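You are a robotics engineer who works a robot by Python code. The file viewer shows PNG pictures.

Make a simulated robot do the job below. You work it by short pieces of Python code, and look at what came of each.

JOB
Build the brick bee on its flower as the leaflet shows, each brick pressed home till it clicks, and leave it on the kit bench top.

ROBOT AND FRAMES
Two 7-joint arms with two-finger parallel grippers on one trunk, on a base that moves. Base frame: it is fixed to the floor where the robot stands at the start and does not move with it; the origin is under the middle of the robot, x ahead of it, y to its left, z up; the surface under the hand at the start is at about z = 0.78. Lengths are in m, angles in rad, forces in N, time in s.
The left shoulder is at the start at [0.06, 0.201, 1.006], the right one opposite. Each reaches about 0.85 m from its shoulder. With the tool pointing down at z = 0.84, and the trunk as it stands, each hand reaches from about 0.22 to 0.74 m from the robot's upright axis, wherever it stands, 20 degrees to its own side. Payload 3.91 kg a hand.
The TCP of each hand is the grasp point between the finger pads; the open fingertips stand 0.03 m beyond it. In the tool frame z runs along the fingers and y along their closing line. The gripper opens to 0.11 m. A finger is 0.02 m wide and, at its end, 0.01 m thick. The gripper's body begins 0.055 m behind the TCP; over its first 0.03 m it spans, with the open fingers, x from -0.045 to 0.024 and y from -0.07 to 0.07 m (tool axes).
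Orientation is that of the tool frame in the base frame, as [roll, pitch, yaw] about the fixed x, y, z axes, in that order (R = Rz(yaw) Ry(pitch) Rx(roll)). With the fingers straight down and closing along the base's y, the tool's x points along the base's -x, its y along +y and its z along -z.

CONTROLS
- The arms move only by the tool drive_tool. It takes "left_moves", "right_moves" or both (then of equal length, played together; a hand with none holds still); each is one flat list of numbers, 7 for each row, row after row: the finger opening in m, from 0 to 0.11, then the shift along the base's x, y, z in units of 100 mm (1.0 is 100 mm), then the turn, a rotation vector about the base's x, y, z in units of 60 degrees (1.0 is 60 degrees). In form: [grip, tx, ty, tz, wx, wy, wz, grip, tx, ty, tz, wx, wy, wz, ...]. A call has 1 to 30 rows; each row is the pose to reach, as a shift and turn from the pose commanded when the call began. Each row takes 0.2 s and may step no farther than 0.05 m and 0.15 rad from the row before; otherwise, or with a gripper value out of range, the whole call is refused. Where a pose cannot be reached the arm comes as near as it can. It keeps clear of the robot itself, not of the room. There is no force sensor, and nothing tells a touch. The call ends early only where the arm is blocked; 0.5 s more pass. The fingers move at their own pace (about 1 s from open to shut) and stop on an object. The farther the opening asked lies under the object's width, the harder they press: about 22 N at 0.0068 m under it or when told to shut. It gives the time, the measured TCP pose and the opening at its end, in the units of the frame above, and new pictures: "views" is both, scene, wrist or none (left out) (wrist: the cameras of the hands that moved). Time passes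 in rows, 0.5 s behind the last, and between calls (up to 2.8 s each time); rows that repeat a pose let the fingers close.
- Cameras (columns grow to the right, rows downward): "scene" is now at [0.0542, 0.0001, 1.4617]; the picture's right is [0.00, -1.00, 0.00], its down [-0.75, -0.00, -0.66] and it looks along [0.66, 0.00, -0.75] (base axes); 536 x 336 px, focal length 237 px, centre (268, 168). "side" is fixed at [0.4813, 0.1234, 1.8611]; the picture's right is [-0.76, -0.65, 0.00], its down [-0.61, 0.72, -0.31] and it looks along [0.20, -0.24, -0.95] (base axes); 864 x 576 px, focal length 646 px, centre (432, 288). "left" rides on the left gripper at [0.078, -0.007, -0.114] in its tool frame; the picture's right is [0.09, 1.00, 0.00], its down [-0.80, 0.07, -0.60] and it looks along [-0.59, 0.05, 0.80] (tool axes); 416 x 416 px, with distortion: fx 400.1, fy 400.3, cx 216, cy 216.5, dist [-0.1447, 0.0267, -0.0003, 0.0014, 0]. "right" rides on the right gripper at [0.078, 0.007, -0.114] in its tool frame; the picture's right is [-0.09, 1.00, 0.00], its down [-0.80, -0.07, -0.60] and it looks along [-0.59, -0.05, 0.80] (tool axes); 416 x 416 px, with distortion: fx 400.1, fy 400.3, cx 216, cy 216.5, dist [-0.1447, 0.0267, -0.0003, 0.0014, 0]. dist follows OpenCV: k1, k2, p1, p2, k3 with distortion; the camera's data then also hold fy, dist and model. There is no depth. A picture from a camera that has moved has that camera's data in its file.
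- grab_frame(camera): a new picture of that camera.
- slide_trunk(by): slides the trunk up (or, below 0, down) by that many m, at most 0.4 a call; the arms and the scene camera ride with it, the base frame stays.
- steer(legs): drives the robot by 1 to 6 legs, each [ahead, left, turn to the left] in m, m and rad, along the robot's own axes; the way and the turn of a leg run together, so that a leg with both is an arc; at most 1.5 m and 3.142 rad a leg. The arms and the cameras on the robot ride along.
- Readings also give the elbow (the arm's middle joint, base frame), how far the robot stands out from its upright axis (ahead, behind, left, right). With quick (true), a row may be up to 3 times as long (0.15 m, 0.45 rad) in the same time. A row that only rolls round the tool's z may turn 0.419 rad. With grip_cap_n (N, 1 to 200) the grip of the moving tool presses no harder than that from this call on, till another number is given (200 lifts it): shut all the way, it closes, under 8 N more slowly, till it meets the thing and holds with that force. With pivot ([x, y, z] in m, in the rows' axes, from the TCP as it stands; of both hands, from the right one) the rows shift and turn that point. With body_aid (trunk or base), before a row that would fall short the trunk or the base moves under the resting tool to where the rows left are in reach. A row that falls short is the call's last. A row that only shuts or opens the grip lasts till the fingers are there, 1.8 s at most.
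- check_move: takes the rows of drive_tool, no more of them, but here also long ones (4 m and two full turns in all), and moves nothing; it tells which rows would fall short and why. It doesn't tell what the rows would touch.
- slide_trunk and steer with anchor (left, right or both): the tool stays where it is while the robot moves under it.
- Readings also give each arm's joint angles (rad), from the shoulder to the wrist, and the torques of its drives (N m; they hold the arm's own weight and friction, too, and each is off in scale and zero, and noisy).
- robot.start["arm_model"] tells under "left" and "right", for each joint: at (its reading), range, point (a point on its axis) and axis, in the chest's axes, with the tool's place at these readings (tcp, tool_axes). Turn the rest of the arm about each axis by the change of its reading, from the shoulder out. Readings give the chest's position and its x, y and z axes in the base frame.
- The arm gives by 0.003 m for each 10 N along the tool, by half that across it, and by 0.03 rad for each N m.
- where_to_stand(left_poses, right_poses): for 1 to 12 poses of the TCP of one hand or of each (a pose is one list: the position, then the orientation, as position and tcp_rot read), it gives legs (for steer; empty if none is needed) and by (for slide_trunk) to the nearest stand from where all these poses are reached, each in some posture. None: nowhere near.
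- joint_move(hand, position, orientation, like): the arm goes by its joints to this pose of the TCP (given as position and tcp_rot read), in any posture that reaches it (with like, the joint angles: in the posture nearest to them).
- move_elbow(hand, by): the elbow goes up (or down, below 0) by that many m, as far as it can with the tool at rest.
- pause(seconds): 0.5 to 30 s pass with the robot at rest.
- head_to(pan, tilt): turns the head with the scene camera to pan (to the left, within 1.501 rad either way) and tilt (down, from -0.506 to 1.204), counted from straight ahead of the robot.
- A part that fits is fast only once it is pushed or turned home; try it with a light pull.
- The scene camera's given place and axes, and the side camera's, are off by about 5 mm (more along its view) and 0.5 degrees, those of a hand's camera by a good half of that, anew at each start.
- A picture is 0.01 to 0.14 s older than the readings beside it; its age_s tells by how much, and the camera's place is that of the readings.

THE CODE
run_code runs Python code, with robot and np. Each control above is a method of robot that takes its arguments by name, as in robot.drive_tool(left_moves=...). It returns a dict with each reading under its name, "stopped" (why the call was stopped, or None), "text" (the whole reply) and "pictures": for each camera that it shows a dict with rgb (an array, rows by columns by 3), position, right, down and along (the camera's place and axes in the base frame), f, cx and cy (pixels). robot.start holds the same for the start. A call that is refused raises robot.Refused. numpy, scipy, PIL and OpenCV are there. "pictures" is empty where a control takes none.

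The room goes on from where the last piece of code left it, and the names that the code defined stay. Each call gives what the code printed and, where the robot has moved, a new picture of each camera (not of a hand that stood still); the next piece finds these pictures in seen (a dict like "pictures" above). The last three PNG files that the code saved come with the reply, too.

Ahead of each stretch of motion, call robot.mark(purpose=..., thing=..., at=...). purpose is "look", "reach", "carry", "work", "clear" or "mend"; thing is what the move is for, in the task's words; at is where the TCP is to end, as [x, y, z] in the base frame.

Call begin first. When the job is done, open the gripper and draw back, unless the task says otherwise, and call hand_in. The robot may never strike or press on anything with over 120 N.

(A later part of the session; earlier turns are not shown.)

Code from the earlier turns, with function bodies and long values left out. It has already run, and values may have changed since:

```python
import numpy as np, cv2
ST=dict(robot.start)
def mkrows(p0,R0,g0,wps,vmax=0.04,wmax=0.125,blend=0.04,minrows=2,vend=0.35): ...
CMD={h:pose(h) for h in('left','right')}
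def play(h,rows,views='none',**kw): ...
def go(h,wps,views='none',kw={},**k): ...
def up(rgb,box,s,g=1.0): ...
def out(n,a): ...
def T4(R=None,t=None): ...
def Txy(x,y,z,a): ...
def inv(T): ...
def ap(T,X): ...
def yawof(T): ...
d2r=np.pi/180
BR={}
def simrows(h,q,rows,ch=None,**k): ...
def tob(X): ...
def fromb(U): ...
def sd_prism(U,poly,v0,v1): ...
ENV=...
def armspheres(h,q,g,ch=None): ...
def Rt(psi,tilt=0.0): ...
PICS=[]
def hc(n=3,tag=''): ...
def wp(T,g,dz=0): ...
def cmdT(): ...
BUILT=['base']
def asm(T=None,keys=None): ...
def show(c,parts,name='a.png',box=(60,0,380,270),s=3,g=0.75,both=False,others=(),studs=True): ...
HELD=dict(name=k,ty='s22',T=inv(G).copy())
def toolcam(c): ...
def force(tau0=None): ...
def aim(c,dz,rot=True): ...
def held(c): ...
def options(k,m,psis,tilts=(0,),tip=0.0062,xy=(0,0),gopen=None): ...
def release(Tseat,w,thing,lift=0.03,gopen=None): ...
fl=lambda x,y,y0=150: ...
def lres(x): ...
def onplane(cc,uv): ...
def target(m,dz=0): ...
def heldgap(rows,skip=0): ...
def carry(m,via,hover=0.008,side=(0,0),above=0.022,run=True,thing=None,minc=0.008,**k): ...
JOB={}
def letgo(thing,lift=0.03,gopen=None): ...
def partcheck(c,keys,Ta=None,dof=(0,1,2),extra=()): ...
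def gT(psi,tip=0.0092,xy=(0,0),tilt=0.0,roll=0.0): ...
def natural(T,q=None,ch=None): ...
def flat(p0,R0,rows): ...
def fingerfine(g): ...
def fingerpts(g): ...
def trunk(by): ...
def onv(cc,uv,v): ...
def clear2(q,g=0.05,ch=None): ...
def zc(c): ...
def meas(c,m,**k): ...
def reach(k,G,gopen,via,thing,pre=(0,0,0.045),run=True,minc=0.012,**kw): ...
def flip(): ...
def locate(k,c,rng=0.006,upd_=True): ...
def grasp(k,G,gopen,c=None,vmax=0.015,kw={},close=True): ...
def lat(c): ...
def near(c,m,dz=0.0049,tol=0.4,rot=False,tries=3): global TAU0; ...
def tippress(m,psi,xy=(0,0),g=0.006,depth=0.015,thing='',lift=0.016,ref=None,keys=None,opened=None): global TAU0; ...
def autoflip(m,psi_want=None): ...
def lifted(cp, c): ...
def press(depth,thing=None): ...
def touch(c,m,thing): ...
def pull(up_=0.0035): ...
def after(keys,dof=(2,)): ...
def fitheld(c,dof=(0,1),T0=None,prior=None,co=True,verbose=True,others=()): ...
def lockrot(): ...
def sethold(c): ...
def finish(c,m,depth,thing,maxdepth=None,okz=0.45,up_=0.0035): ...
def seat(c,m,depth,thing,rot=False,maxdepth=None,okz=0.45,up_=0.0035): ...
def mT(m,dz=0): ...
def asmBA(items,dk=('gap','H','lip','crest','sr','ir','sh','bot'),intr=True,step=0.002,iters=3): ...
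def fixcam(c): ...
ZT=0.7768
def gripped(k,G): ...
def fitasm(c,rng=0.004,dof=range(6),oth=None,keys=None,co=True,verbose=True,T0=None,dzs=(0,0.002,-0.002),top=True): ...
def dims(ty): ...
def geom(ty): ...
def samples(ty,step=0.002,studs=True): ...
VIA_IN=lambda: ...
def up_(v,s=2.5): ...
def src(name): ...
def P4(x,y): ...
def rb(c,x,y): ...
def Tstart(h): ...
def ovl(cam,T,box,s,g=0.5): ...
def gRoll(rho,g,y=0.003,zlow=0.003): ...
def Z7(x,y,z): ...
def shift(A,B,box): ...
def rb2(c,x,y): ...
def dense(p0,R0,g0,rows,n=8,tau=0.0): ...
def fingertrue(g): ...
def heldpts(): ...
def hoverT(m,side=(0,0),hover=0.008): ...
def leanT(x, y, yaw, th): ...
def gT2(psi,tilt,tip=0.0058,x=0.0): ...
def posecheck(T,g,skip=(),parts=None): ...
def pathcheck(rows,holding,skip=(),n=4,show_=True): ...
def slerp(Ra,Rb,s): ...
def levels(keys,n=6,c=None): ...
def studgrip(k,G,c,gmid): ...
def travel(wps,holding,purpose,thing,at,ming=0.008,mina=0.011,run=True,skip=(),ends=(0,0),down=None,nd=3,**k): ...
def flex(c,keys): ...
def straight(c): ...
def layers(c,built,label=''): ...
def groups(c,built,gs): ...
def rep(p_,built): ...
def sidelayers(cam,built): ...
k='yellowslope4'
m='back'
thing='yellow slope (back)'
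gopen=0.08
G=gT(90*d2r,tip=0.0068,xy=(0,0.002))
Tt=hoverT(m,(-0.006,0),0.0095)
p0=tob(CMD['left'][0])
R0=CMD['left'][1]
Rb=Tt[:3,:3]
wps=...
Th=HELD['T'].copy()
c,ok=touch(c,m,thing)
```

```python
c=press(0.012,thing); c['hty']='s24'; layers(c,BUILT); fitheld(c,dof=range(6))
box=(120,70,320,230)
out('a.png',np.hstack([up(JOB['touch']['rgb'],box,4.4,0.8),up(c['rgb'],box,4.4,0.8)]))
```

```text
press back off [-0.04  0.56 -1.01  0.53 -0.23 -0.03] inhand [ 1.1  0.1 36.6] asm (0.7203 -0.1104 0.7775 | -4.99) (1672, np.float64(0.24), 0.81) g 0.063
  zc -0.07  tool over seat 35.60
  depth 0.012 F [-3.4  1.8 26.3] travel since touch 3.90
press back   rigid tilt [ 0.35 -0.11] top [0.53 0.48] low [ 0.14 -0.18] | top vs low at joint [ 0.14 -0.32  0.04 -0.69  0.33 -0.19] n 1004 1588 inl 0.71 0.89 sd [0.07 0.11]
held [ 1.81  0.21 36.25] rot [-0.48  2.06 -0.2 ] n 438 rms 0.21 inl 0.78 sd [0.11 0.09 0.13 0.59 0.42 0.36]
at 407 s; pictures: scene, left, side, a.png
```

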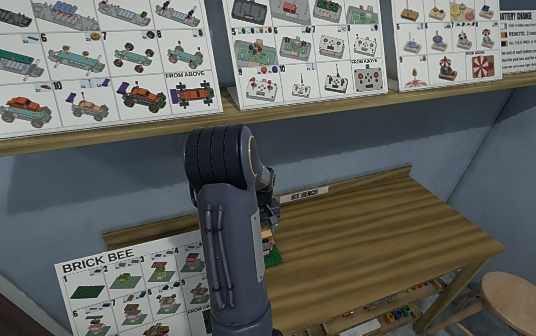

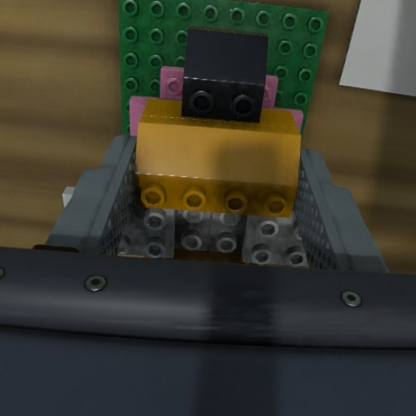

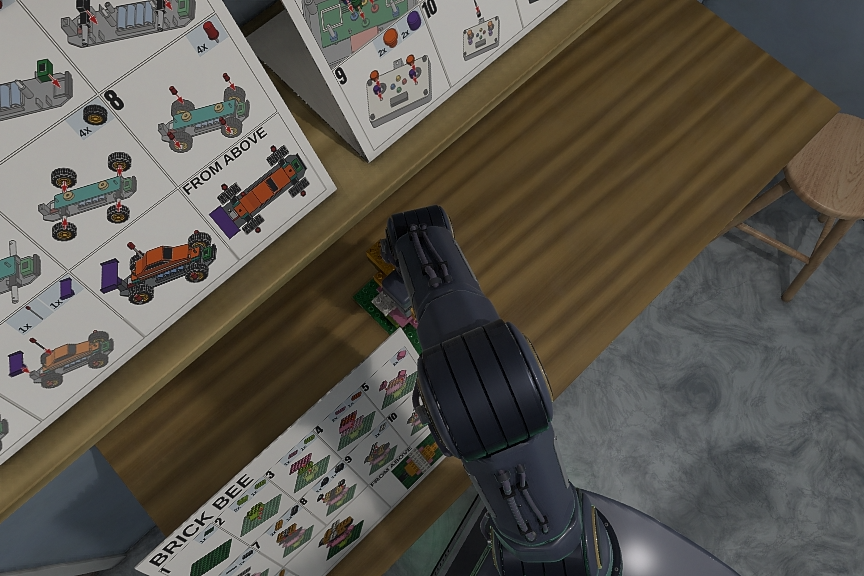

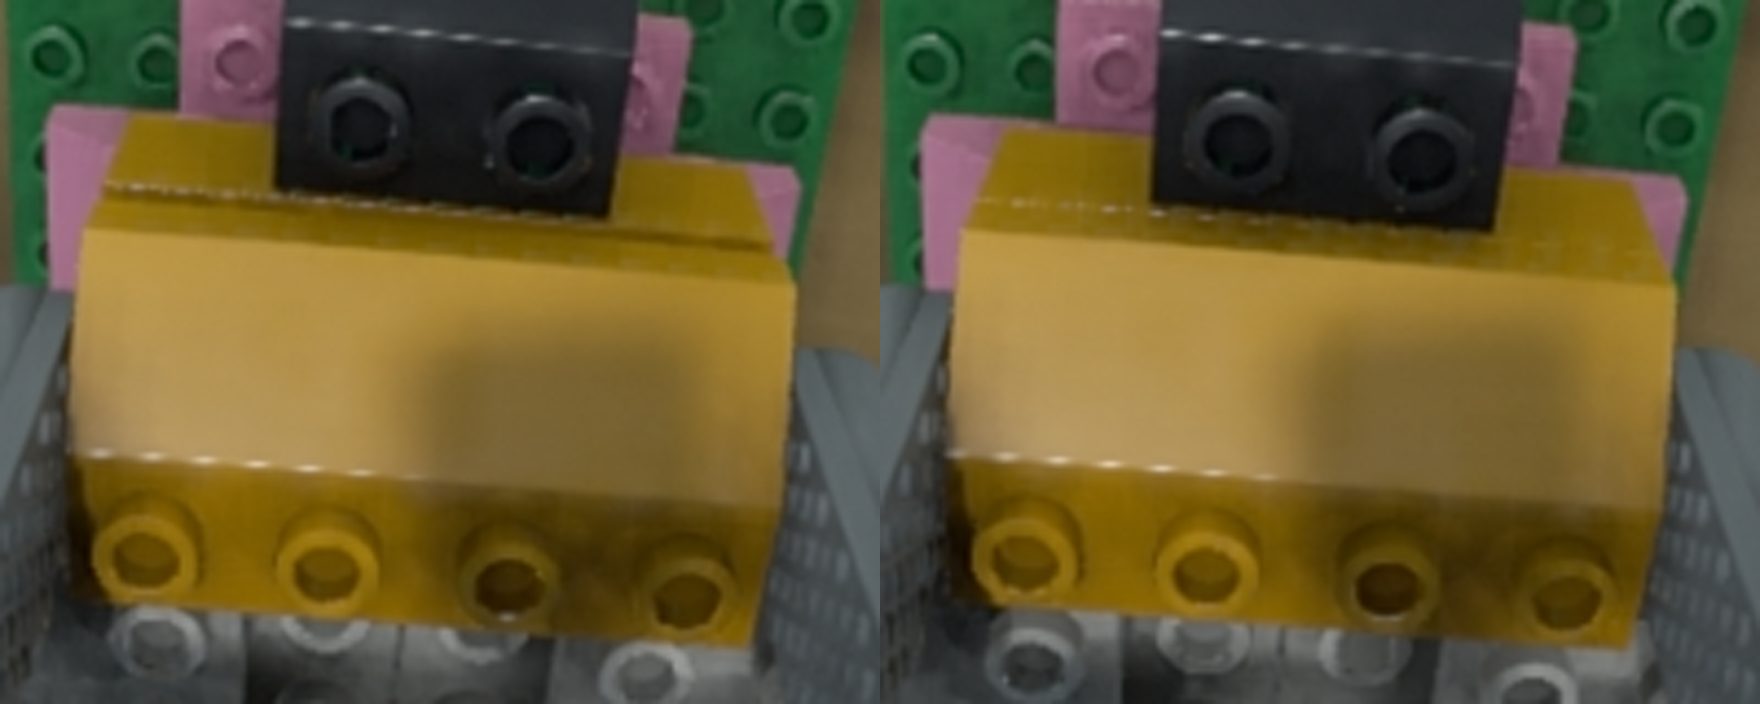

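```python
c=pull(0.003)
if JOB['held']:
    letgo(thing,lift=0.031,gopen=0.074)
    c=levels(['back','head','w4','w3','w2','w1','tail','y1'],n=6); layers(c,BUILT)
    show(c,asm(c['Ta']),'a.png',box=(60,0,380,270),s=2.8,g=0.75,both=True)
```

```text
pull back off [-0.08  0.73 -1.29  0.71 -0.18 -0.04] inhand [ 0.9  0.2 36.6] asm (0.7202 -0.1073 0.7812 | -4.75) (1672, np.float64(0.26), 0.82) g 0.0631
  zc -0.05  tool over seat 35.32
  hand rose over the bench [-0.1  1.   3.3] 0.99 holds
asm (0.7187 -0.1081 0.7769 | -4.69) tilt [ 0.66 -0.18] n 2526 rms 0.26 inl 0.78 sd [0.03 0.02 0.08 0.03 0.04 0.04]
  top refit ([0.01, 0.01, 0.0], 2281, 0.72)
edges ['back -0.12 (412)', 'head 0.74 (125)', 'w4 0.18 (140)', 'w3 0.81 (129)', 'w2 0.11 (109)', 'w1 0.02 (101)', 'tail 0.30 (255)', 'y1 -1.34 (161)']
studs ['back -0.42 (236)', 'head -0.31 (118)', 'w4 -0.13 (222)', 'w3 0.30 (204)', 'w2 0.01 (111)', 'w1 -0.08 (110)', 'tail -0.36 (118)', 'y1 0.00 (0)']
levels       rigid tilt [ 0.66 -0.18] top [0.57 0.08] low [ 0.41 -0.28] | top vs low at joint [ 0.35 -0.06  0.12 -0.37  0.13 -0.19] n 2286 1606 inl 0.73 0.87 sd [0.08 0.13]
at 410 s; pictures: scene, left, side, a.png
```

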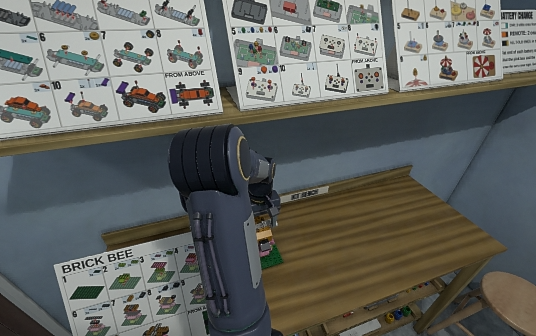

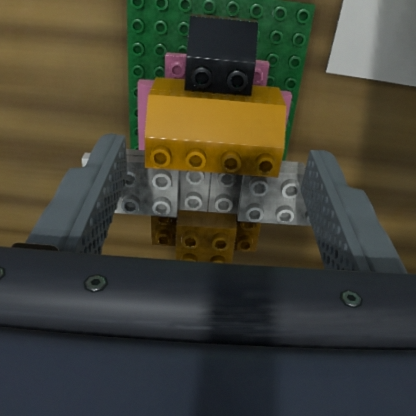

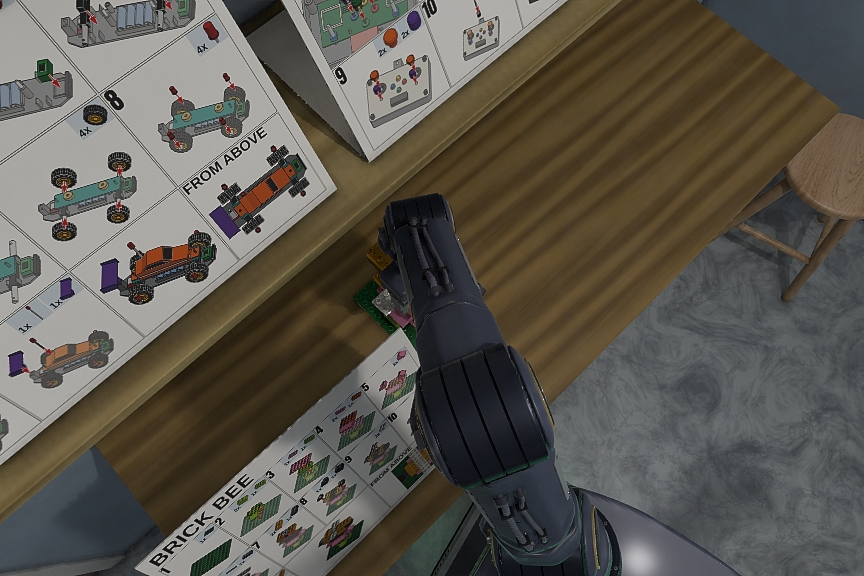

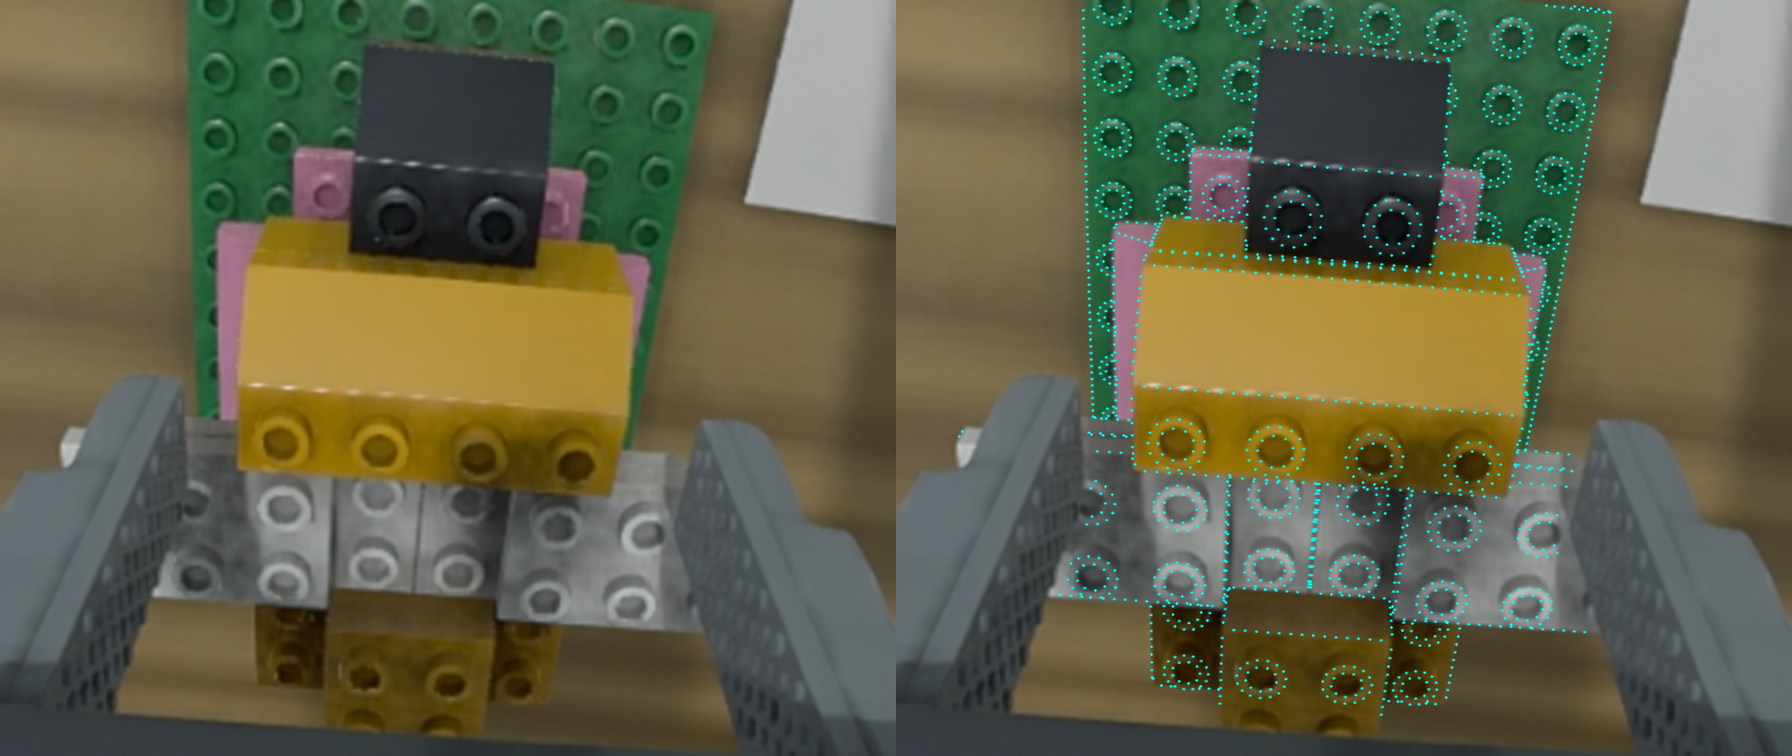

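```python
Ta=c['Ta']; BR['green'][1]=Txy(Ta[0,3],Ta[1,3],ZT,yawof(Ta))
ztop=19*0.0064+0.0043
def tipT(c,dz):
    Ta=c['Ta']; P_=ap(Ta,np.array([[0,0,ztop]]))[0]
    T=T4(Rt(yawof(Ta)),P_+[0,0,0.0334+dz]); T[:3,3]-=c['tool'][:3,3]-c['cmd'][:3,3]; return T
Tup=tipT(c,0.023); print(tob(Tup[:3,3]),posecheck(tipT(c,0.0005),0.004))
rows=[(cmdT()[:3,3]+(Tup[:3,3]-cmdT()[:3,3])*s,Tup[:3,:3],0.004) for s in (0.2,0.55,0.88,1.0)]
gaps,worst,e_=pathcheck(rows,False)
if gaps.min()>0.006:
    robot.mark(purpose='reach',thing='middle of the bee, to press its column home',at=[float(x) for x in tipT(c,0)[:3,3]])
    r=play('left',rows); c=hc(3,'above centre'); c['Ta']=fitasm(c,oth=[]); layers(c,BUILT)
    print('width',ST['left_gripper_width'],'tips in model',(ap(inv(c['Ta'])@c['tool'],np.array([[0,0,0.0334]]))[0]*1e3).round(1))
```

```text
[ 0.2855 -0.078   0.9594] ('W -5 e0.000 q7 0.48', {}, 'hand 76 finger 0.8 tipz 126.7')
rows 4 ikerr 0.0000 lim 0.82 q [ 0.59  0.19 -0.36  1.73 -0.17  0.96  0.5 ]
 gaps [11, 11, 11, 10, 10, 10, 10]
 arm {'leaflet': (0.0269, 'hand', 0), 'shelf': (0.0313, 'fore2', 6)}
asm (0.7200 -0.1095 0.7764 | -4.68) tilt [ 0.58 -0.18] n 1656 rms 0.26 inl 0.79 sd [0.04 0.02 0.07 0.04 0.07 0.05]
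  top refit ([0.01, -0.01, -0.0], 1998, 0.79)
above centre rigid tilt [ 0.58 -0.18] top [0.3  0.23] low [ 0.32 -0.29] | top vs low at joint [ 0.61 -0.1   0.1  -0.52 -0.07 -0.19] n 1999 555 inl 0.80 0.79 sd [0.08 0.18]
width 0.0051 tips in model [  0.1  -0.4 148.5]
at 412 s; pictures: scene, left, side
```

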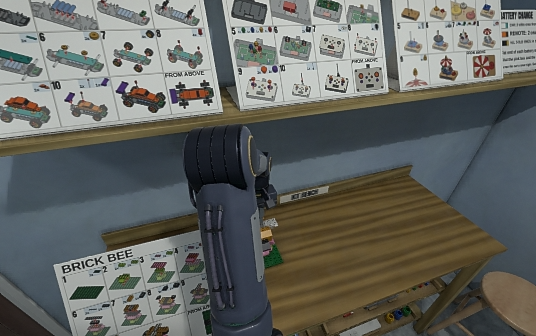

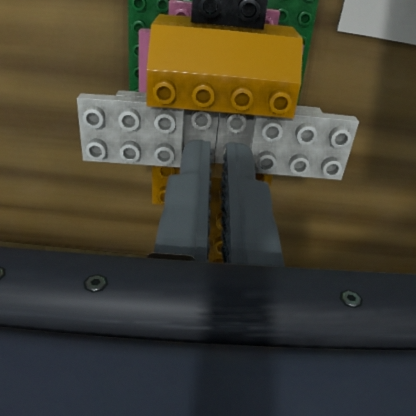

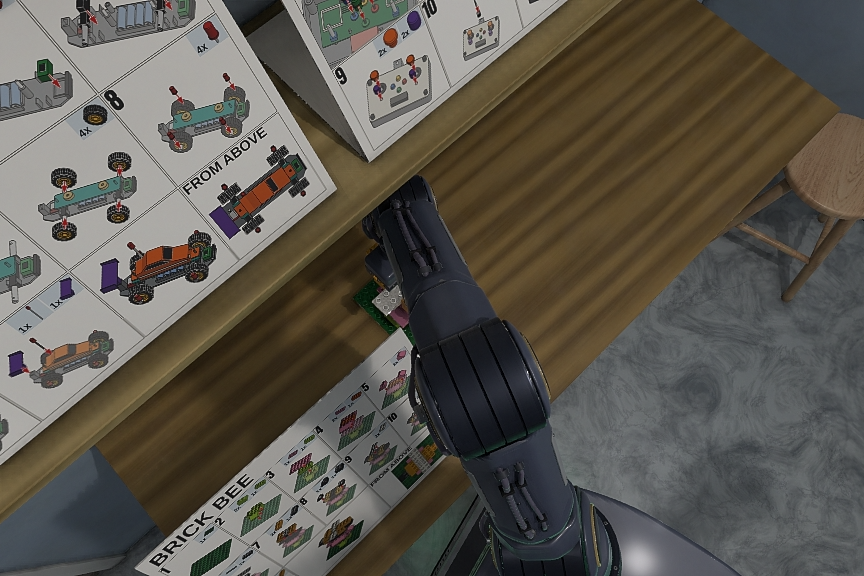

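```python
import inspect
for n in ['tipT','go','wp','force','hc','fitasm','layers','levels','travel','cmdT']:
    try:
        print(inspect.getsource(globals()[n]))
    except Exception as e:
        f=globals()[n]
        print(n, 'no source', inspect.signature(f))
print(cmdT())
print(tipT(c,0))
print({k:ST[k] for k in ST if k.startswith('left') and k!='left_joint torques'})
```

```text
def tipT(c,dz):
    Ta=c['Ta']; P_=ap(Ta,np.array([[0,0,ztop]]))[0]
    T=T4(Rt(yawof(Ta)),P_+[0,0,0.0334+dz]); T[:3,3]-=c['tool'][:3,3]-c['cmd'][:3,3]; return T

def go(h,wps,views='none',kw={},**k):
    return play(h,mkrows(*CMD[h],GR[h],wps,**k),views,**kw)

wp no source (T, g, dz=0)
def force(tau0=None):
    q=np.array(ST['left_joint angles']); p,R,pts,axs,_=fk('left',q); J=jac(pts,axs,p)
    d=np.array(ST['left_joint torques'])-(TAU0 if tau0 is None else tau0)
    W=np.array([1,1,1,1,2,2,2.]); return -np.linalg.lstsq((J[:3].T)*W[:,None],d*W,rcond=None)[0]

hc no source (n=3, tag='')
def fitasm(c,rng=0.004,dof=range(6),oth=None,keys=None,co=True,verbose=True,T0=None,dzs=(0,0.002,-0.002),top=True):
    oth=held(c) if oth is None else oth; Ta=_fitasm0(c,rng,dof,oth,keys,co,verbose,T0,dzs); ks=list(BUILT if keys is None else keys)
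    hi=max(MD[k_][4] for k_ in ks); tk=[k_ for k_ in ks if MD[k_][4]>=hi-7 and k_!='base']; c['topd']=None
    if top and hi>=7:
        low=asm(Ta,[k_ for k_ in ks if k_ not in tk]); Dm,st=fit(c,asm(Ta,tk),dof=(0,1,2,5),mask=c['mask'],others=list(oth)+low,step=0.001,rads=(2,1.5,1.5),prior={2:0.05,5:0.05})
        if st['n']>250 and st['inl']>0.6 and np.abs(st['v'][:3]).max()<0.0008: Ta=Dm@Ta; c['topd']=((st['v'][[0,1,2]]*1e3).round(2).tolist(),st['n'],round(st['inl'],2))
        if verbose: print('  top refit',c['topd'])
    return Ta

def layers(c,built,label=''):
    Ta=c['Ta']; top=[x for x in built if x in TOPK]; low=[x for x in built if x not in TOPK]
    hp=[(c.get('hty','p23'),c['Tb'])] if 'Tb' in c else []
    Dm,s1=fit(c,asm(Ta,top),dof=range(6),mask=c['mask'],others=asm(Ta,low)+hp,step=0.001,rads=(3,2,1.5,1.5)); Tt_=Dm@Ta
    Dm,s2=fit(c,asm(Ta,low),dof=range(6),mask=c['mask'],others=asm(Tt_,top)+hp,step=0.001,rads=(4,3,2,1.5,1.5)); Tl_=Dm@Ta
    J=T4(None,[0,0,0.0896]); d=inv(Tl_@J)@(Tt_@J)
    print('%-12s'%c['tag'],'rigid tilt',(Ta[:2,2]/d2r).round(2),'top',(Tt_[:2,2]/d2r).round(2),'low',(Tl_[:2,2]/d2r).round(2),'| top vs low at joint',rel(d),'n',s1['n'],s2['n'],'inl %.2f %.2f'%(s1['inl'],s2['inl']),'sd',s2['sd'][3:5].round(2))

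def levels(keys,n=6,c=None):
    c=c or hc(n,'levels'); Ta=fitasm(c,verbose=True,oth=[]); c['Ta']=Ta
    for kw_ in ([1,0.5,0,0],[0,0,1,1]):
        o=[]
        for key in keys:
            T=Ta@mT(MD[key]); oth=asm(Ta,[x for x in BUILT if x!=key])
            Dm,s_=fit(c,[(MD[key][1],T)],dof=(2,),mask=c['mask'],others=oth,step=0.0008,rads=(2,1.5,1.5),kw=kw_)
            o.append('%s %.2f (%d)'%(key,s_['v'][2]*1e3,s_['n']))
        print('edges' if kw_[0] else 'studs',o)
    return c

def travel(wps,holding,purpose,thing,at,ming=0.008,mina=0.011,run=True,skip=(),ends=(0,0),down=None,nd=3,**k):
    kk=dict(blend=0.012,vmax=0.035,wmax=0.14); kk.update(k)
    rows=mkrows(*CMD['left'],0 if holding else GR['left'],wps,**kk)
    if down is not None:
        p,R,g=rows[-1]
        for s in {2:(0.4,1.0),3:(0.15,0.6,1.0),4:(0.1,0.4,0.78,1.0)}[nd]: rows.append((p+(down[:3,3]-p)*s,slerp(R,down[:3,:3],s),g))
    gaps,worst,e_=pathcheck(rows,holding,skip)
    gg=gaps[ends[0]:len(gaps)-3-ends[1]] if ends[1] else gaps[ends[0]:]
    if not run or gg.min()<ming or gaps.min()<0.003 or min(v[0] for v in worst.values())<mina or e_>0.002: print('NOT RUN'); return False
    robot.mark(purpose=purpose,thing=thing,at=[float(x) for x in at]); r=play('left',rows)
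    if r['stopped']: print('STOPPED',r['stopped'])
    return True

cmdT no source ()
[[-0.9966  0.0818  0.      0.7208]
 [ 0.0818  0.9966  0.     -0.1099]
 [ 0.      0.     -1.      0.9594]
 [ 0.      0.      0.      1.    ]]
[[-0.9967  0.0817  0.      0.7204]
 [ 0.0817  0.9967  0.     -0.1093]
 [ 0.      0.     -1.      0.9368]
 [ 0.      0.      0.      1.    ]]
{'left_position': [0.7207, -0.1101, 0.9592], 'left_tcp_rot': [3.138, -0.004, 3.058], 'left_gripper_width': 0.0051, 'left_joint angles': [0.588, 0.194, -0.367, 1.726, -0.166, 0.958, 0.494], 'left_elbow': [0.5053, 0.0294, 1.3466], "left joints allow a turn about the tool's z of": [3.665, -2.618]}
at 412 s; pictures: none, as the robot has not moved
```

```python
T0=tipT(c,0)
robot.mark(purpose='work',thing='wings of the bee (press the column home)',at=[float(x) for x in T0[:3,3]+[0,0,-0.004]])
r=go('left',[wp(T0,0.004,0.001)],vmax=0.012)
print(r['stopped'],ST['left_position'],ST['left_gripper_width'])
TAU0=np.array(ST['left_joint torques'])
c1=hc(3,'pre-press'); c1['Ta']=fitasm(c1,oth=[]); print(inv(c1['Ta'])@c1['tool']@np.array([0,0,0.0334,1]))
layers(c1,BUILT)
```

```text
None [0.719, -0.1094, 0.9382] 0.0051
asm (0.7205 -0.1080 0.7764 | -4.64) tilt [ 0.5  -0.17] n 1586 rms 0.27 inl 0.73 sd [0.05 0.02 0.06 0.04 0.08 0.05]
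  top refit ([0.01, -0.01, -0.0], 1834, 0.77)
[-0.0011  0.0002  0.1271  1.    ]
pre-press    rigid tilt [ 0.5  -0.17] top [0.17 0.23] low [ 0.43 -0.36] | top vs low at joint [ 0.63  0.02  0.13 -0.57 -0.31 -0.12] n 1834 620 inl 0.79 0.84 sd [0.08 0.17]
at 413 s; pictures: scene, left, side
```

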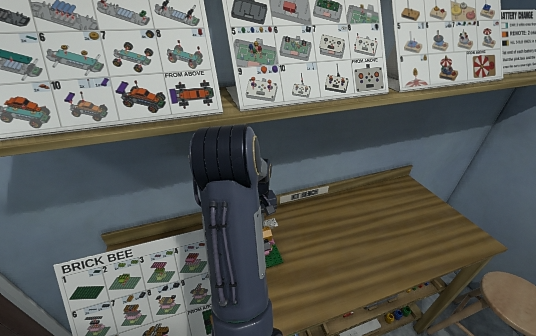

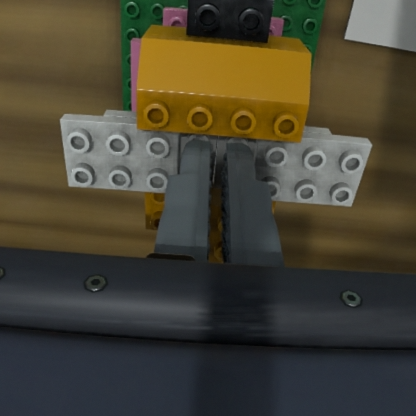

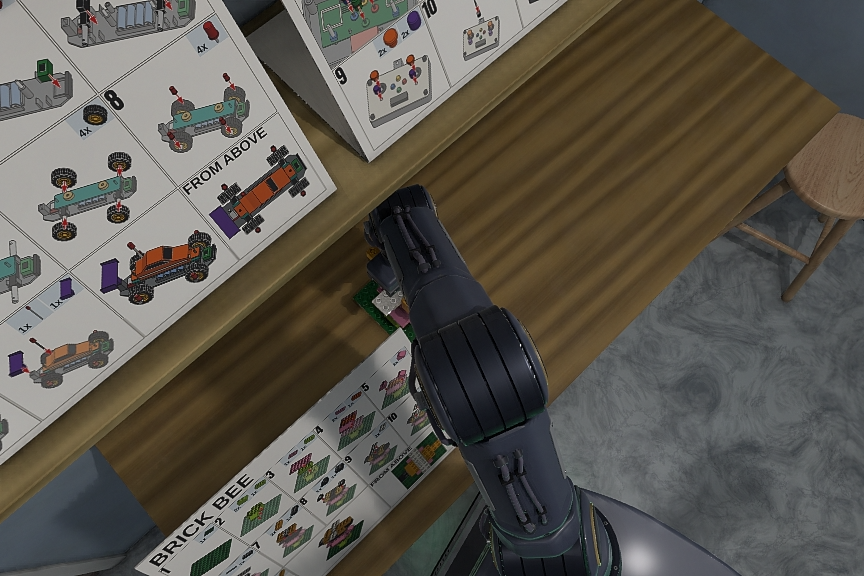

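```python
r=go('left',[wp(T0,0.004,-0.0155)],vmax=0.004)
print(r['stopped'],ST['left_position'],ST['left_gripper_width'],force().round(1))
c2=hc(3,'pressed'); c2['Ta']=fitasm(c2,oth=[]); print(inv(c2['Ta'])@c2['tool']@np.array([0,0,0.0334,1]))
layers(c2,BUILT)
```

```text
None [0.7202, -0.1109, 0.9356] 0.0051 [-3.   2.6 35.5]
asm (0.7200 -0.1090 0.7763 | -4.63) tilt [ 0.61 -0.21] n 1589 rms 0.26 inl 0.79 sd [0.04 0.02 0.06 0.04 0.06 0.05]
  top refit ([0.01, -0.0, -0.0], 1853, 0.78)
[-0.0001  0.0001  0.1253  1.    ]
pressed      rigid tilt [ 0.61 -0.21] top [0.16 0.16] low [ 0.48 -0.35] | top vs low at joint [ 0.56 -0.05 -0.09 -0.49 -0.36 -0.18] n 1851 599 inl 0.81 0.83 sd [0.08 0.17]
at 414 s; pictures: scene, side
```

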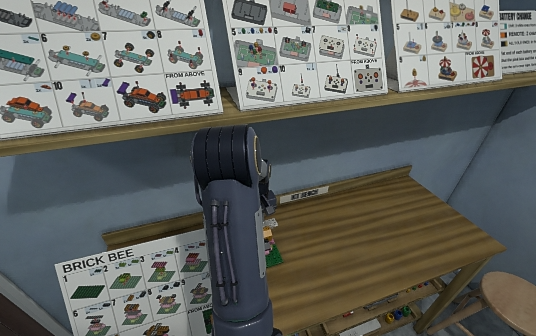

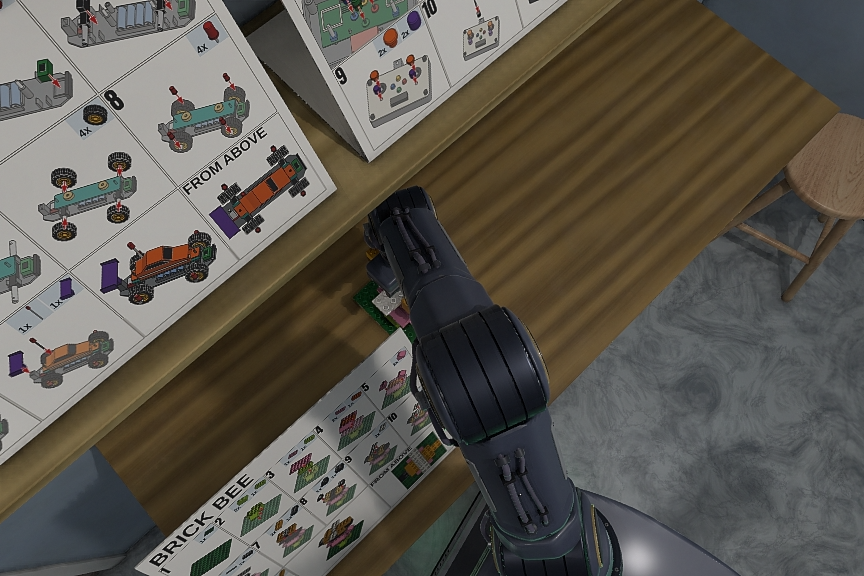

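```python
print(BUILT)
cc=levels([k for k in BUILT if k!='base'],n=6)
layers(cc,BUILT)
```

```text
['base', 'leafA', 'stem1', 'leafB', 'stem2', 'pplate', 'orange', 'petalB', 'petalA', 'petalC', 'petalD', 'legs', 'bplate', 'k1', 'y1', 'y2', 'tail', 'chin', 'w2', 'w1', 'w3', 'w4', 'head', 'back']
asm (0.7200 -0.1090 0.7763 | -4.63) tilt [ 0.61 -0.21] n 1589 rms 0.26 inl 0.79 sd [0.04 0.02 0.06 0.04 0.06 0.05]
  top refit ([0.01, -0.0, -0.0], 1853, 0.77)
edges ['leafA 0.00 (0)', 'stem1 0.00 (0)', 'leafB 0.00 (0)', 'stem2 0.00 (0)', 'pplate 1.25 (79)', 'orange 0.00 (0)', 'petalB 0.00 (0)', 'petalA 0.43 (69)', 'petalC 0.00 (0)', 'petalD 0.00 (0)', 'legs 0.00 (0)', 'bplate 0.00 (0)', 'k1 0.00 (0)', 'y1 -2.09 (158)', 'y2 -1.19 (32)', 'tail 0.69 (77)', 'chin 0.00 (0)', 'w2 -0.00 (100)', 'w1 -0.56 (84)', 'w3 0.42 (205)', 'w4 -0.01 (190)', 'head 0.00 (3)', 'back -0.10 (411)']
studs ['leafA 0.00 (0)', 'stem1 0.00 (0)', 'leafB 0.00 (0)', 'stem2 0.00 (0)', 'pplate -0.96 (51)', 'orange 0.00 (0)', 'petalB 0.00 (0)', 'petalA 0.00 (0)', 'petalC 0.00 (0)', 'petalD 0.00 (0)', 'legs 0.00 (0)', 'bplate 0.00 (0)', 'k1 0.00 (0)', 'y1 0.00 (0)', 'y2 -0.03 (13)', 'tail -1.05 (118)', 'chin 0.00 (0)', 'w2 -0.20 (17)', 'w1 -0.31 (18)', 'w3 0.03 (327)', 'w4 -0.18 (305)', 'head 0.00 (5)', 'back -0.55 (236)']
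levels       rigid tilt [ 0.61 -0.21] top [0.16 0.17] low [ 0.49 -0.34] | top vs low at joint [ 0.55 -0.05 -0.08 -0.48 -0.37 -0.18] n 1851 599 inl 0.81 0.82 sd [0.08 0.17]
at 414 s; pictures: none, as the robot has not moved
```

```python
Tup=T0.copy(); Tup[2,3]=0.9594
robot.mark(purpose='clear',thing='bee on its flower',at=[float(x) for x in Tup[:3,3]])
p0,R0=CMD['left']
rows=[(np.array([T0[0,3],T0[1,3],z]),T0[:3,:3],0.004) for z in (0.9245,0.929,0.934,0.939,0.945,0.952,0.9575,0.9594)]
r=play('left',rows)
print(r['stopped'],ST['left_position'],ST['left_gripper_width'])
c3=hc(6,'after'); c3['Ta']=fitasm(c3,oth=[]); print(inv(c3['Ta'])@c3['tool']@np.array([0,0,0.0334,1]))
layers(c3,BUILT); layers(c,BUILT)
ks=['pplate','petalA','tail','w1','w2','w3','w4','head','back']
levels(ks,c=c3); levels(ks,c=c);
```

```text
None [0.7207, -0.109, 0.9589] 0.0051
asm (0.7199 -0.1103 0.7767 | -4.80) tilt [ 0.57 -0.07] n 1668 rms 0.26 inl 0.80 sd [0.04 0.02 0.07 0.04 0.07 0.05]
  top refit ([0.01, -0.01, -0.0], 1978, 0.8)
[-0.0005  0.0005  0.1486  1.    ]
after        rigid tilt [ 0.57 -0.07] top [0.28 0.32] low [ 0.25 -0.17] | top vs low at joint [ 0.67 -0.12 -0.1  -0.49 -0.01 -0.25] n 1978 573 inl 0.81 0.80 sd [0.09 0.2 ]
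above centre rigid tilt [ 0.58 -0.18] top [0.3  0.23] low [ 0.32 -0.29] | top vs low at joint [ 0.61 -0.1   0.1  -0.52 -0.07 -0.19] n 1999 555 inl 0.80 0.79 sd [0.08 0.18]
asm (0.7199 -0.1103 0.7767 | -4.80) tilt [ 0.57 -0.07] n 1668 rms 0.26 inl 0.80 sd [0.04 0.02 0.07 0.04 0.07 0.05]
  top refit ([0.01, -0.01, -0.0], 1978, 0.8)
edges ['pplate 1.44 (76)', 'petalA 0.52 (70)', 'tail 0.75 (72)', 'w1 -0.60 (77)', 'w2 0.00 (80)', 'w3 0.39 (237)', 'w4 -0.01 (193)', 'head 0.00 (7)', 'back -0.14 (411)']
studs ['pplate -2.32 (47)', 'petalA 0.00 (0)', 'tail -0.46 (95)', 'w1 -0.37 (59)', 'w2 -0.17 (59)', 'w3 0.04 (349)', 'w4 -0.23 (345)', 'head -0.08 (26)', 'back -0.61 (236)']
asm (0.7200 -0.1095 0.7764 | -4.68) tilt [ 0.58 -0.18] n 1656 rms 0.26 inl 0.79 sd [0.04 0.02 0.07 0.04 0.07 0.05]
  top refit ([0.01, -0.01, -0.0], 1998, 0.79)
edges ['pplate 1.94 (63)', 'petalA 0.46 (70)', 'tail 0.72 (72)', 'w1 -0.81 (69)', 'w2 0.07 (107)', 'w3 0.45 (237)', 'w4 -0.01 (199)', 'head 0.00 (3)', 'back -0.20 (411)']
studs ['pplate -2.27 (43)', 'petalA 0.00 (0)', 'tail 0.39 (90)', 'w1 -0.32 (59)', 'w2 -0.03 (59)', 'w3 0.05 (348)', 'w4 -0.15 (348)', 'head -0.11 (18)', 'back -0.68 (236)']
at 416 s; pictures: scene, left, side
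```

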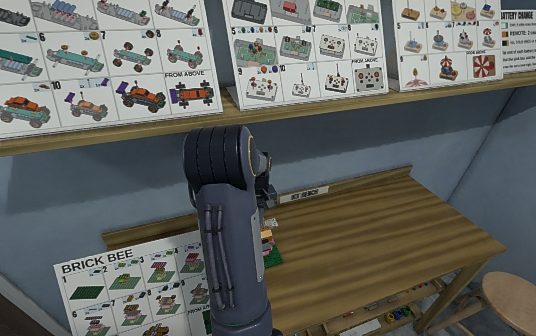

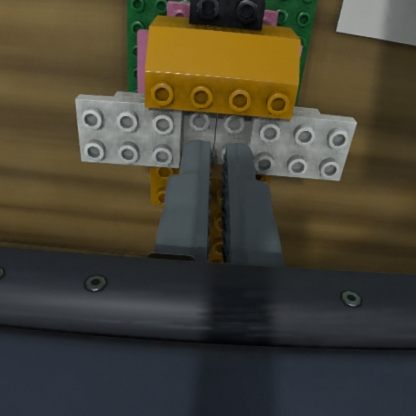

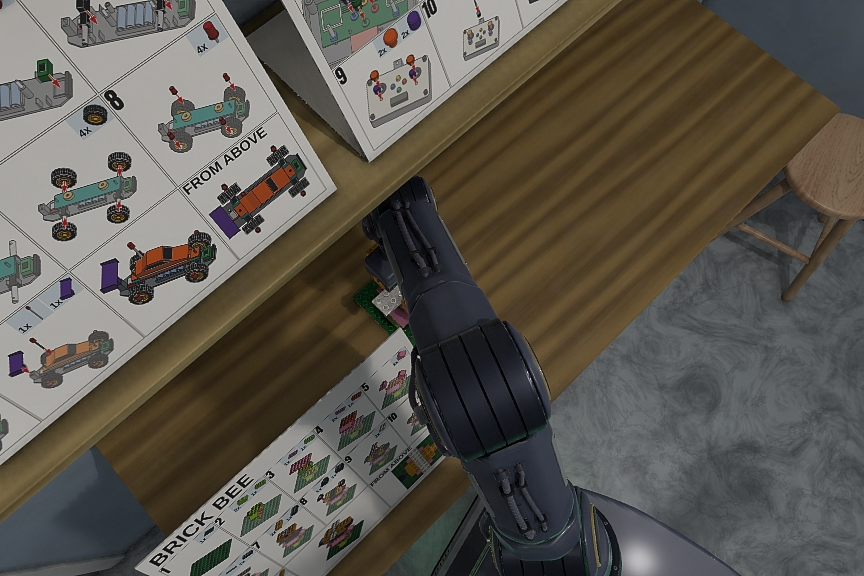

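```python
for q in ([0.285,-0.078,0.96],[0.2,-0.15,0.97],[0.1,-0.2,0.98],[0.2,-0.06,0.97],[0.1,-0.04,0.98],[0.0,-0.02,0.99],[0.0,0.05,0.99]): print(q,np.round(fromb(q),3))
print({k:ST[k] for k in ST if not k.startswith('left') and k not in ('text','pictures')})
```

```text
[0.285, -0.078, 0.96] [ 0.72 -0.11  0.96]
[0.2, -0.15, 0.97] [ 0.628 -0.172  0.97 ]
[0.1, -0.2, 0.98] [ 0.523 -0.21   0.98 ]
[0.2, -0.06, 0.97] [ 0.638 -0.082  0.97 ]
[0.1, -0.04, 0.98] [ 0.541 -0.051  0.98 ]
[0.0, -0.02, 0.99] [ 0.444 -0.02   0.99 ]
[0.0, 0.05, 0.99] [0.452 0.05  0.99 ]
{'stopped': None, 't': 416.3, 'right_position': [-0.1811, -0.351, 1.1133], 'right_tcp_rot': [-3.141, -0.002, 1.702], 'right_gripper_width': 0.1102, 'right_joint angles': [-0.035, 0.106, -0.293, 1.524, -0.311, 1.433, -0.223], 'right_joint torques': [-2.99, -7.7, 2.35, -5.63, 0.05, 0.02, -0.02], 'right_elbow': [-0.1554, -0.0429, 1.3607], 'trunk travel left (down, up)': [-0.49, 0.1], 'robot x, y, heading': [0.1469, 0.0935, -1.439], 'stands out': [0.443, 0.287, 0.598, 0.454], 'chest position': [0.1468, 0.0949, 1.0463], 'chest axes': [[0.1332, -0.9911, -0.0011], [0.9911, 0.1332, -0.0003], [0.0005, -0.0011, 1.0]], 'head pan, tilt': [1.0, 0.62], 'arm_model': {'left': {'at': [-0.00471, 0.13003, -0.1775, 1.51041, -0.32428, 1.44775, -0.13963], 'range': [[-2.25147, 2.25147], [-1.46608, 2.05949], [-2.56563, 2.56563], [0.03491, 2.6529], [-2.86234, 2.86234], [-2.00713, 2.00713], [-3.00197, 3.00197]], 'point': [[0.0589, 0.1463, -0.1509], [0.0587, 0.2014, 0.0003], [0.0717, 0.2359, 0.0948], [0.1021, 0.3162, 0.3153], [0.2002, 0.33, 0.3032], [0.4088, 0.3593, 0.2775], [0.4089, 0.3593, 0.2075]], 'axis': [[-0.0013, 0.3429, 0.9394], [0.0052, 0.9393, -0.3429], [-0.1284, -0.3395, -0.9318], [-0.1701, 0.9332, -0.3165], [-0.983, -0.1381, 0.121],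 [-0.1392, 0.9903, -0.0003], [-0.0017, 0.0001, 1.0]], 'slides': [False, False, False, False, False, False, False], 'tcp': [0.4091, 0.3593, 0.0725], 'tool_axes': [[-1.0, 0.0, -0.0017], [0.0, 1.0, -0.0001], [0.0017, -0.0001, -1.0]]}, 'right': {'at': [-0.02217, 0.10385, -0.27768, 1.52507, -0.31294, 1.43257, -0.22235], 'range': [[-2.25147, 2.25147], [-1.46608, 2.05949], [-2.56563, 2.56563], [0.03491, 2.6529], [-2.86234, 2.86234], [-2.00713, 2.00713], [-3.00197, 3.00197]], 'point': [[0.0589, -0.1462, -0.1509], [0.0587, -0.2014, 0.0003], [0.069, -0.2357, 0.0951], [0.0932, -0.3159, 0.3164], [0.1897, -0.3377, 0.3028], [0.3947, -0.3842, 0.274], [0.3948, -0.3842, 0.204]], 'axis': [[0.0013, 0.3429, -0.9394], [-0.0226, 0.9392, 0.3428], [0.1023, -0.3389, 0.9353], [0.251, 0.9186, 0.3054], [0.9663, -0.2187, -0.1361], [0.2209, 0.9753, 0.0004], [0.0018, 0.0, -1.0]], 'slides': [False, False, False, False, False, False, False], 'tcp': [0.3951, -0.3841, 0.069], 'tool_axes': [[-1.0, 0.0004, -0.0018], [0.0004, 1.0, 0.0], [0.0018, 0.0, -1.0]]}}}
at 416 s; pictures: none, as the robot has not moved
```

```python
pic=robot.grab_frame(camera='scene')['pictures']['scene']; Cs=np.array(pic['position']); print(Cs)
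Cd=np.array([0.4813,0.1234,1.8611])
Pm=np.array([[0.72+dx,-0.11+dy,z] for dx in(-0.04,0.04) for dy in (-0.04,0.04) for z in (0.78,0.91)])
def occl(C,X,r_):
    m=9
    for P in Pm:
        d=P-C; L=np.linalg.norm(d); d/=L; t=np.clip((X-C)@d,0,L); m=min(m,(np.linalg.norm(X-C-t[:,None]*d,axis=1)-r_).min())
    return m
q0=np.array(ST['left_joint angles'])
for end,psi in [([0.1,-0.2,0.98],-5),([0.1,-0.28,0.98],-5),([0.0,-0.25,0.98],-5),([-0.05,-0.3,1.0],-30),([-0.1,-0.35,1.0],-45),([0.1,0.1,1.0],-5),([0.05,0.15,1.02],10),([0.1,0.2,1.02],20)]:
    pe=fromb(end); R=Rt(psi*d2r)
    rows=mkrows(*CMD['left'],0.004,[(pe,R,0.11)],vmax=0.035)
    Q,E=simrows('left',q0,rows); X,r_,nm=armspheres('left',Q[-1],0.11)
    print(end,psi,np.round(pe,3),'ik %.4f'%E.max(),'q',Q[-1].round(2),'scene %.3f side %.3f'%(occl(Cs,X,r_),occl(Cd,X,r_)))
print(yawof(c3['Ta']), Rt(yawof(c3['Ta']))[:2,:2], CMD['left'][1][:2,:2])
```

```text
[0.2269 0.0844 1.5219]
[0.1, -0.2, 0.98] -5 [ 0.523 -0.21   0.98 ] ik 0.0000 q [ 0.13  0.11 -0.13  2.01 -0.4   0.97  1.31] scene -0.030 side 0.023
[0.1, -0.28, 0.98] -5 [ 0.514 -0.29   0.98 ] ik 0.0000 q [ 0.04  0.31 -0.14  1.77 -0.36  1.02  1.36] scene -0.044 side 0.021
[0.0, -0.25, 0.98] -5 [ 0.418 -0.248  0.98 ] ik 0.0000 q [-0.08  0.22  0.01  2.02 -0.43  0.98  1.69] scene -0.051 side 0.027
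[-0.05, -0.3, 1.0] -30 [ 0.362 -0.292  1.   ] ik 0.0000 q [-0.17  0.34  0.1   1.86 -0.42  1.08  1.41] scene -0.045 side 0.046
[-0.1, -0.35, 1.0] -45 [ 0.307 -0.336  1.   ] ik 0.0000 q [-0.25  0.51  0.15  1.69 -0.44  1.13  1.27] scene -0.042 side 0.091
[0.1, 0.1, 1.0] -5 [0.557 0.088 1.   ] ik 0.0000 q [ 0.72 -0.62 -0.46  2.33 -0.46  1.09  0.35] scene 0.025 side 0.041
[0.05, 0.15, 1.02] 10 [0.513 0.143 1.02 ] ik 0.0000 q [ 0.84 -0.88 -0.5   2.35 -0.51  1.27  0.44] scene 0.076 side 0.101
[0.1, 0.2, 1.02] 20 [0.568 0.187 1.02 ] ik 0.0000 q [ 0.89 -0.63 -0.72  2.17 -0.44  1.14  0.33] scene 0.054 side 0.117
-0.08388190239064716 [[-0.9965  0.0838]
 [ 0.0838  0.9965]] [[-0.9967  0.0817]
 [ 0.0817  0.9967]]
at 416 s; pictures: none, as the robot has not moved
```

```python
wps=[(fromb([0.225,-0.06,0.975]),Rt(-4*d2r),0.02),(fromb([0.15,0.0,1.01]),Rt(0*d2r),0.08),(fromb([0.08,0.09,1.04]),Rt(8*d2r),0.11)]
travel(wps,False,'clear','bee on its flower',wps[-1][0],ming=0.009,run=False)
print({k:(np.round(v[0],3).tolist(),v[1],v[2]) for k,v in ENV.items()})
rows=mkrows(*CMD['left'],0.004,wps,vmax=0.035)
Q,E=simrows('left',q0,rows); X,r_,nm=armspheres('left',Q[-1],0.11); print(occl(Cs,X,r_),occl(Cd,X,r_))
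U=tob(X)
for kk,(poly,v0,v1) in ENV.items():
    d=sd_prism(U,poly,v0,v1)-r_; print(kk,round(float(d.min()),3),nm[d.argmin()])
```

```text
rows 10 ikerr 0.0000 lim 0.36 q [ 0.66 -0.76 -0.33  2.29 -0.44  1.31  0.69]
 gaps [11, 13, 18, 26, 35, 56, 75, 84, 99, 99, 99, 99, 99]
 arm {'leaflet': (-0.0038, 'finger', 4), 'shelf': (0.0322, 'fore2', 0), 'rib1': (0.0314, 'finger', 6)}
NOT RUN
{'leaflet': ([[0.055, 0.776], [0.063, 0.776], [0.215, 1.04], [0.208, 1.044]], 0.002, 0.425), 'shelf': ([[0.25, 1.287], [0.52, 1.287], [0.52, 1.7], [0.25, 1.7]], -1.2, 0.48), 'bracket': ([[0.27, 1.288], [0.52, 1.19], [0.52, 1.288]], 0.39, 0.46), 'wall': ([[0.493, 0.0], [0.7, 0.0], [0.7, 2.0], [0.493, 2.0]], -3, 3), 'splash': ([[0.476, 0.77], [0.52, 0.77], [0.52, 0.837], [0.476, 0.837]], -1.0, 0.46), 'foot': ([[0.056, 0.77], [0.251, 0.77], [0.251, 0.78], [0.056, 0.78]], 0.002, 0.425), 'rib1': ([[0.06, 0.776], [0.24, 0.776], [0.188, 0.995]], 0.083, 0.093), 'rib2': ([[0.06, 0.776], [0.24, 0.776], [0.188, 0.995]], 0.333, 0.346)}
0.008811237682953058 0.04314595517039164
leaflet 0.07 finger
shelf 0.127 wrist
bracket 0.298 wrist
wall 0.36 hand
splash 0.407 finger
foot 0.227 finger
rib1 0.09 finger
rib2 0.206 finger
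at 416 s; pictures: none, as the robot has not moved
```

```python
wps=[(fromb([0.215,-0.135,0.972]),Rt(-7*d2r),0.025),(fromb([0.10,-0.23,1.01]),Rt(-15*d2r),0.11)]
travel(wps,False,'clear','bee on its flower',wps[-1][0],ming=0.009,run=False)
rows=mkrows(*CMD['left'],0.004,wps,vmax=0.035)
Q,E=simrows('left',q0,rows); X,r_,nm=armspheres('left',Q[-1],0.11); print(occl(Cs,X,r_),occl(Cd,X,r_))
U=tob(X)
for kk,(poly,v0,v1) in ENV.items():
    d=sd_prism(U,poly,v0,v1)-r_; print(kk,round(float(d.min()),3),nm[d.argmin()])
for r_ in rows: print(np.round(tob(r_[0][None])[0],3),round(r_[2],3))
```

```text
rows 9 ikerr 0.0000 lim 0.75 q [ 0.1   0.14 -0.09  1.88 -0.38  1.09  1.16]
 gaps [11, 12, 15, 19, 26, 50, 57, 74, 93, 99, 99, 99]
 arm {'shelf': (0.032, 'fore2', 0)}
NOT RUN
-0.03729584590611466 0.02055961753456218
leaflet 0.171 finger
shelf 0.109 wrist
bracket 0.36 elbow
wall 0.334 wrist
splash 0.382 finger
foot 0.25 upper
rib1 0.217 upper
rib2 0.333 upper
[ 0.272 -0.089  0.962] 0.008
[ 0.247 -0.109  0.966] 0.015
[ 0.223 -0.129  0.971] 0.023
[ 0.199 -0.148  0.977] 0.037
[ 0.175 -0.168  0.985] 0.055
[ 0.151 -0.188  0.993] 0.072
[ 0.127 -0.207  1.001] 0.09
[ 0.108 -0.223  1.007] 0.104
[ 0.1  -0.23  1.01] 0.11
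at 416 s; pictures: none, as the robot has not moved
```

```python
END=fromb([0.10,-0.24,1.01])
wps=[(fromb([0.228,-0.132,0.970]),Rt(-7*d2r),0.035)]
ok=travel(wps,False,'clear','bee on its flower',END,ming=0.009)
print(ok,ST['left_position'])
c4=hc(6,'way out'); c4['Ta']=fitasm(c4,oth=[]); layers(c4,BUILT)
print([k for k in c4])
```

```text
rows 4 ikerr 0.0000 lim 0.82 q [ 0.41  0.14 -0.3   1.83 -0.27  0.96  0.74]
 gaps [11, 12, 14, 17, 19, 20, 21]
 arm {'shelf': (0.0318, 'fore2', 0)}
True [0.658, -0.1576, 0.9697]
asm (0.7195 -0.1092 0.7765 | -4.66) tilt [ 0.57 -0.3 ] n 2756 rms 0.26 inl 0.78 sd [0.04 0.02 0.09 0.04 0.05 0.05]
  top refit ([0.04, 0.0, 0.0], 1793, 0.73)
way out      rigid tilt [ 0.57 -0.3 ] top [0.08 0.12] low [ 0.28 -0.43] | top vs low at joint [ 0.66 -0.05  0.25 -0.53 -0.24 -0.24] n 1794 2469 inl 0.76 0.83 sd [0.07 0.13]
['position', 'right', 'down', 'along', 'f', 'cx', 'cy', 'fy', 'dist', 'model', 'age_s', 'rgb', 'tcp', 'cmd', 'g', 'q', 'tag', 'given', 'tool', 'mask', ('g', 1.5), ('g', 0.7), 'asmst', 'topd', 'Ta', ('g', 1.0)]
at 418 s; pictures: scene, left, side
```

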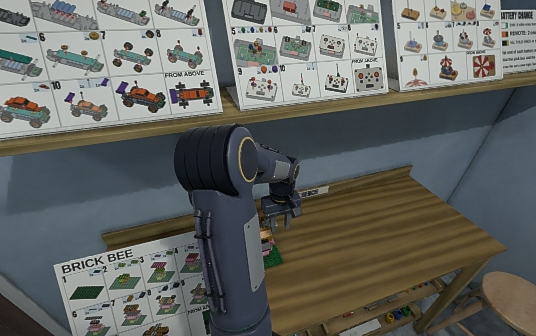

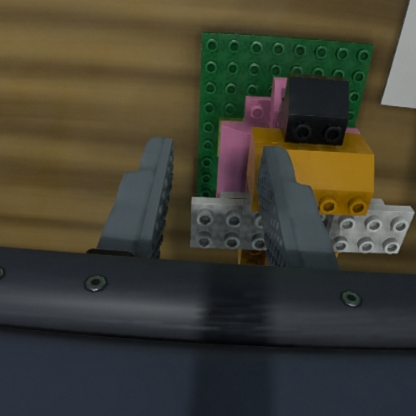

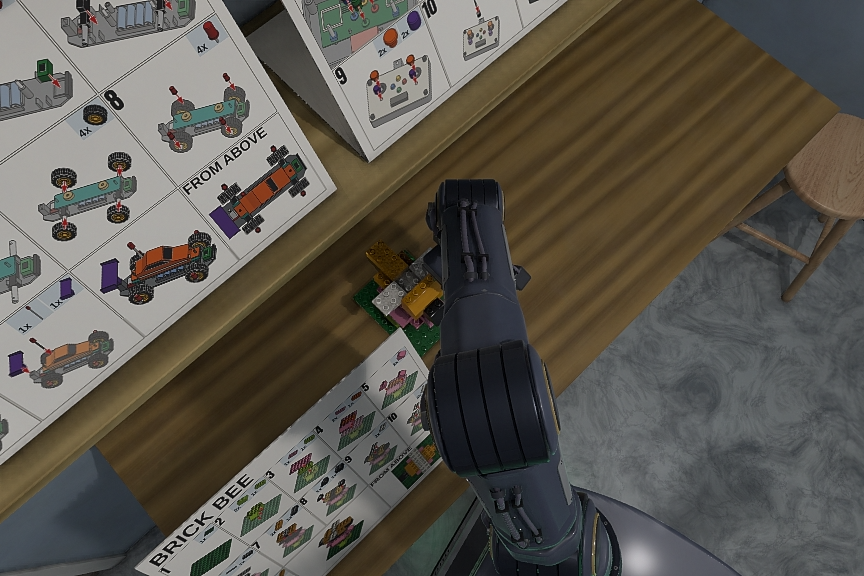

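```python
from PIL import Image
im=np.array(c4['rgb']).astype(float); im=(255*(np.clip(im,0,255)/255)**0.7).astype(np.uint8)
Image.fromarray(im[20:280,170:416]).resize((246*4,260*4),Image.LANCZOS).save('wayout.png')
levels(['base','pplate','petalA','petalB','petalC','petalD','y1','tail','w1','w2','w3','w4','back'],c=c4);
```

```text
asm (0.7195 -0.1092 0.7765 | -4.66) tilt [ 0.57 -0.3 ] n 2756 rms 0.26 inl 0.78 sd [0.04 0.02 0.09 0.04 0.05 0.05]
  top refit ([0.04, 0.0, 0.0], 1793, 0.73)
edges ['base -0.63 (771)', 'pplate -0.65 (90)', 'petalA -0.54 (292)', 'petalB -0.49 (22)', 'petalC -0.33 (119)', 'petalD 0.00 (0)', 'y1 -0.89 (252)', 'tail 0.20 (304)', 'w1 -0.33 (51)', 'w2 -0.01 (26)', 'w3 0.87 (202)', 'w4 0.06 (138)', 'back -0.17 (342)']
studs ['base 0.07 (1581)', 'pplate -0.46 (59)', 'petalA 0.00 (0)', 'petalB 0.00 (0)', 'petalC 0.00 (3)', 'petalD 0.00 (0)', 'y1 0.00 (0)', 'tail -0.15 (118)', 'w1 0.00 (0)', 'w2 0.00 (0)', 'w3 0.44 (271)', 'w4 -0.08 (317)', 'back -0.20 (89)']
at 418 s; pictures: wayout.png
```

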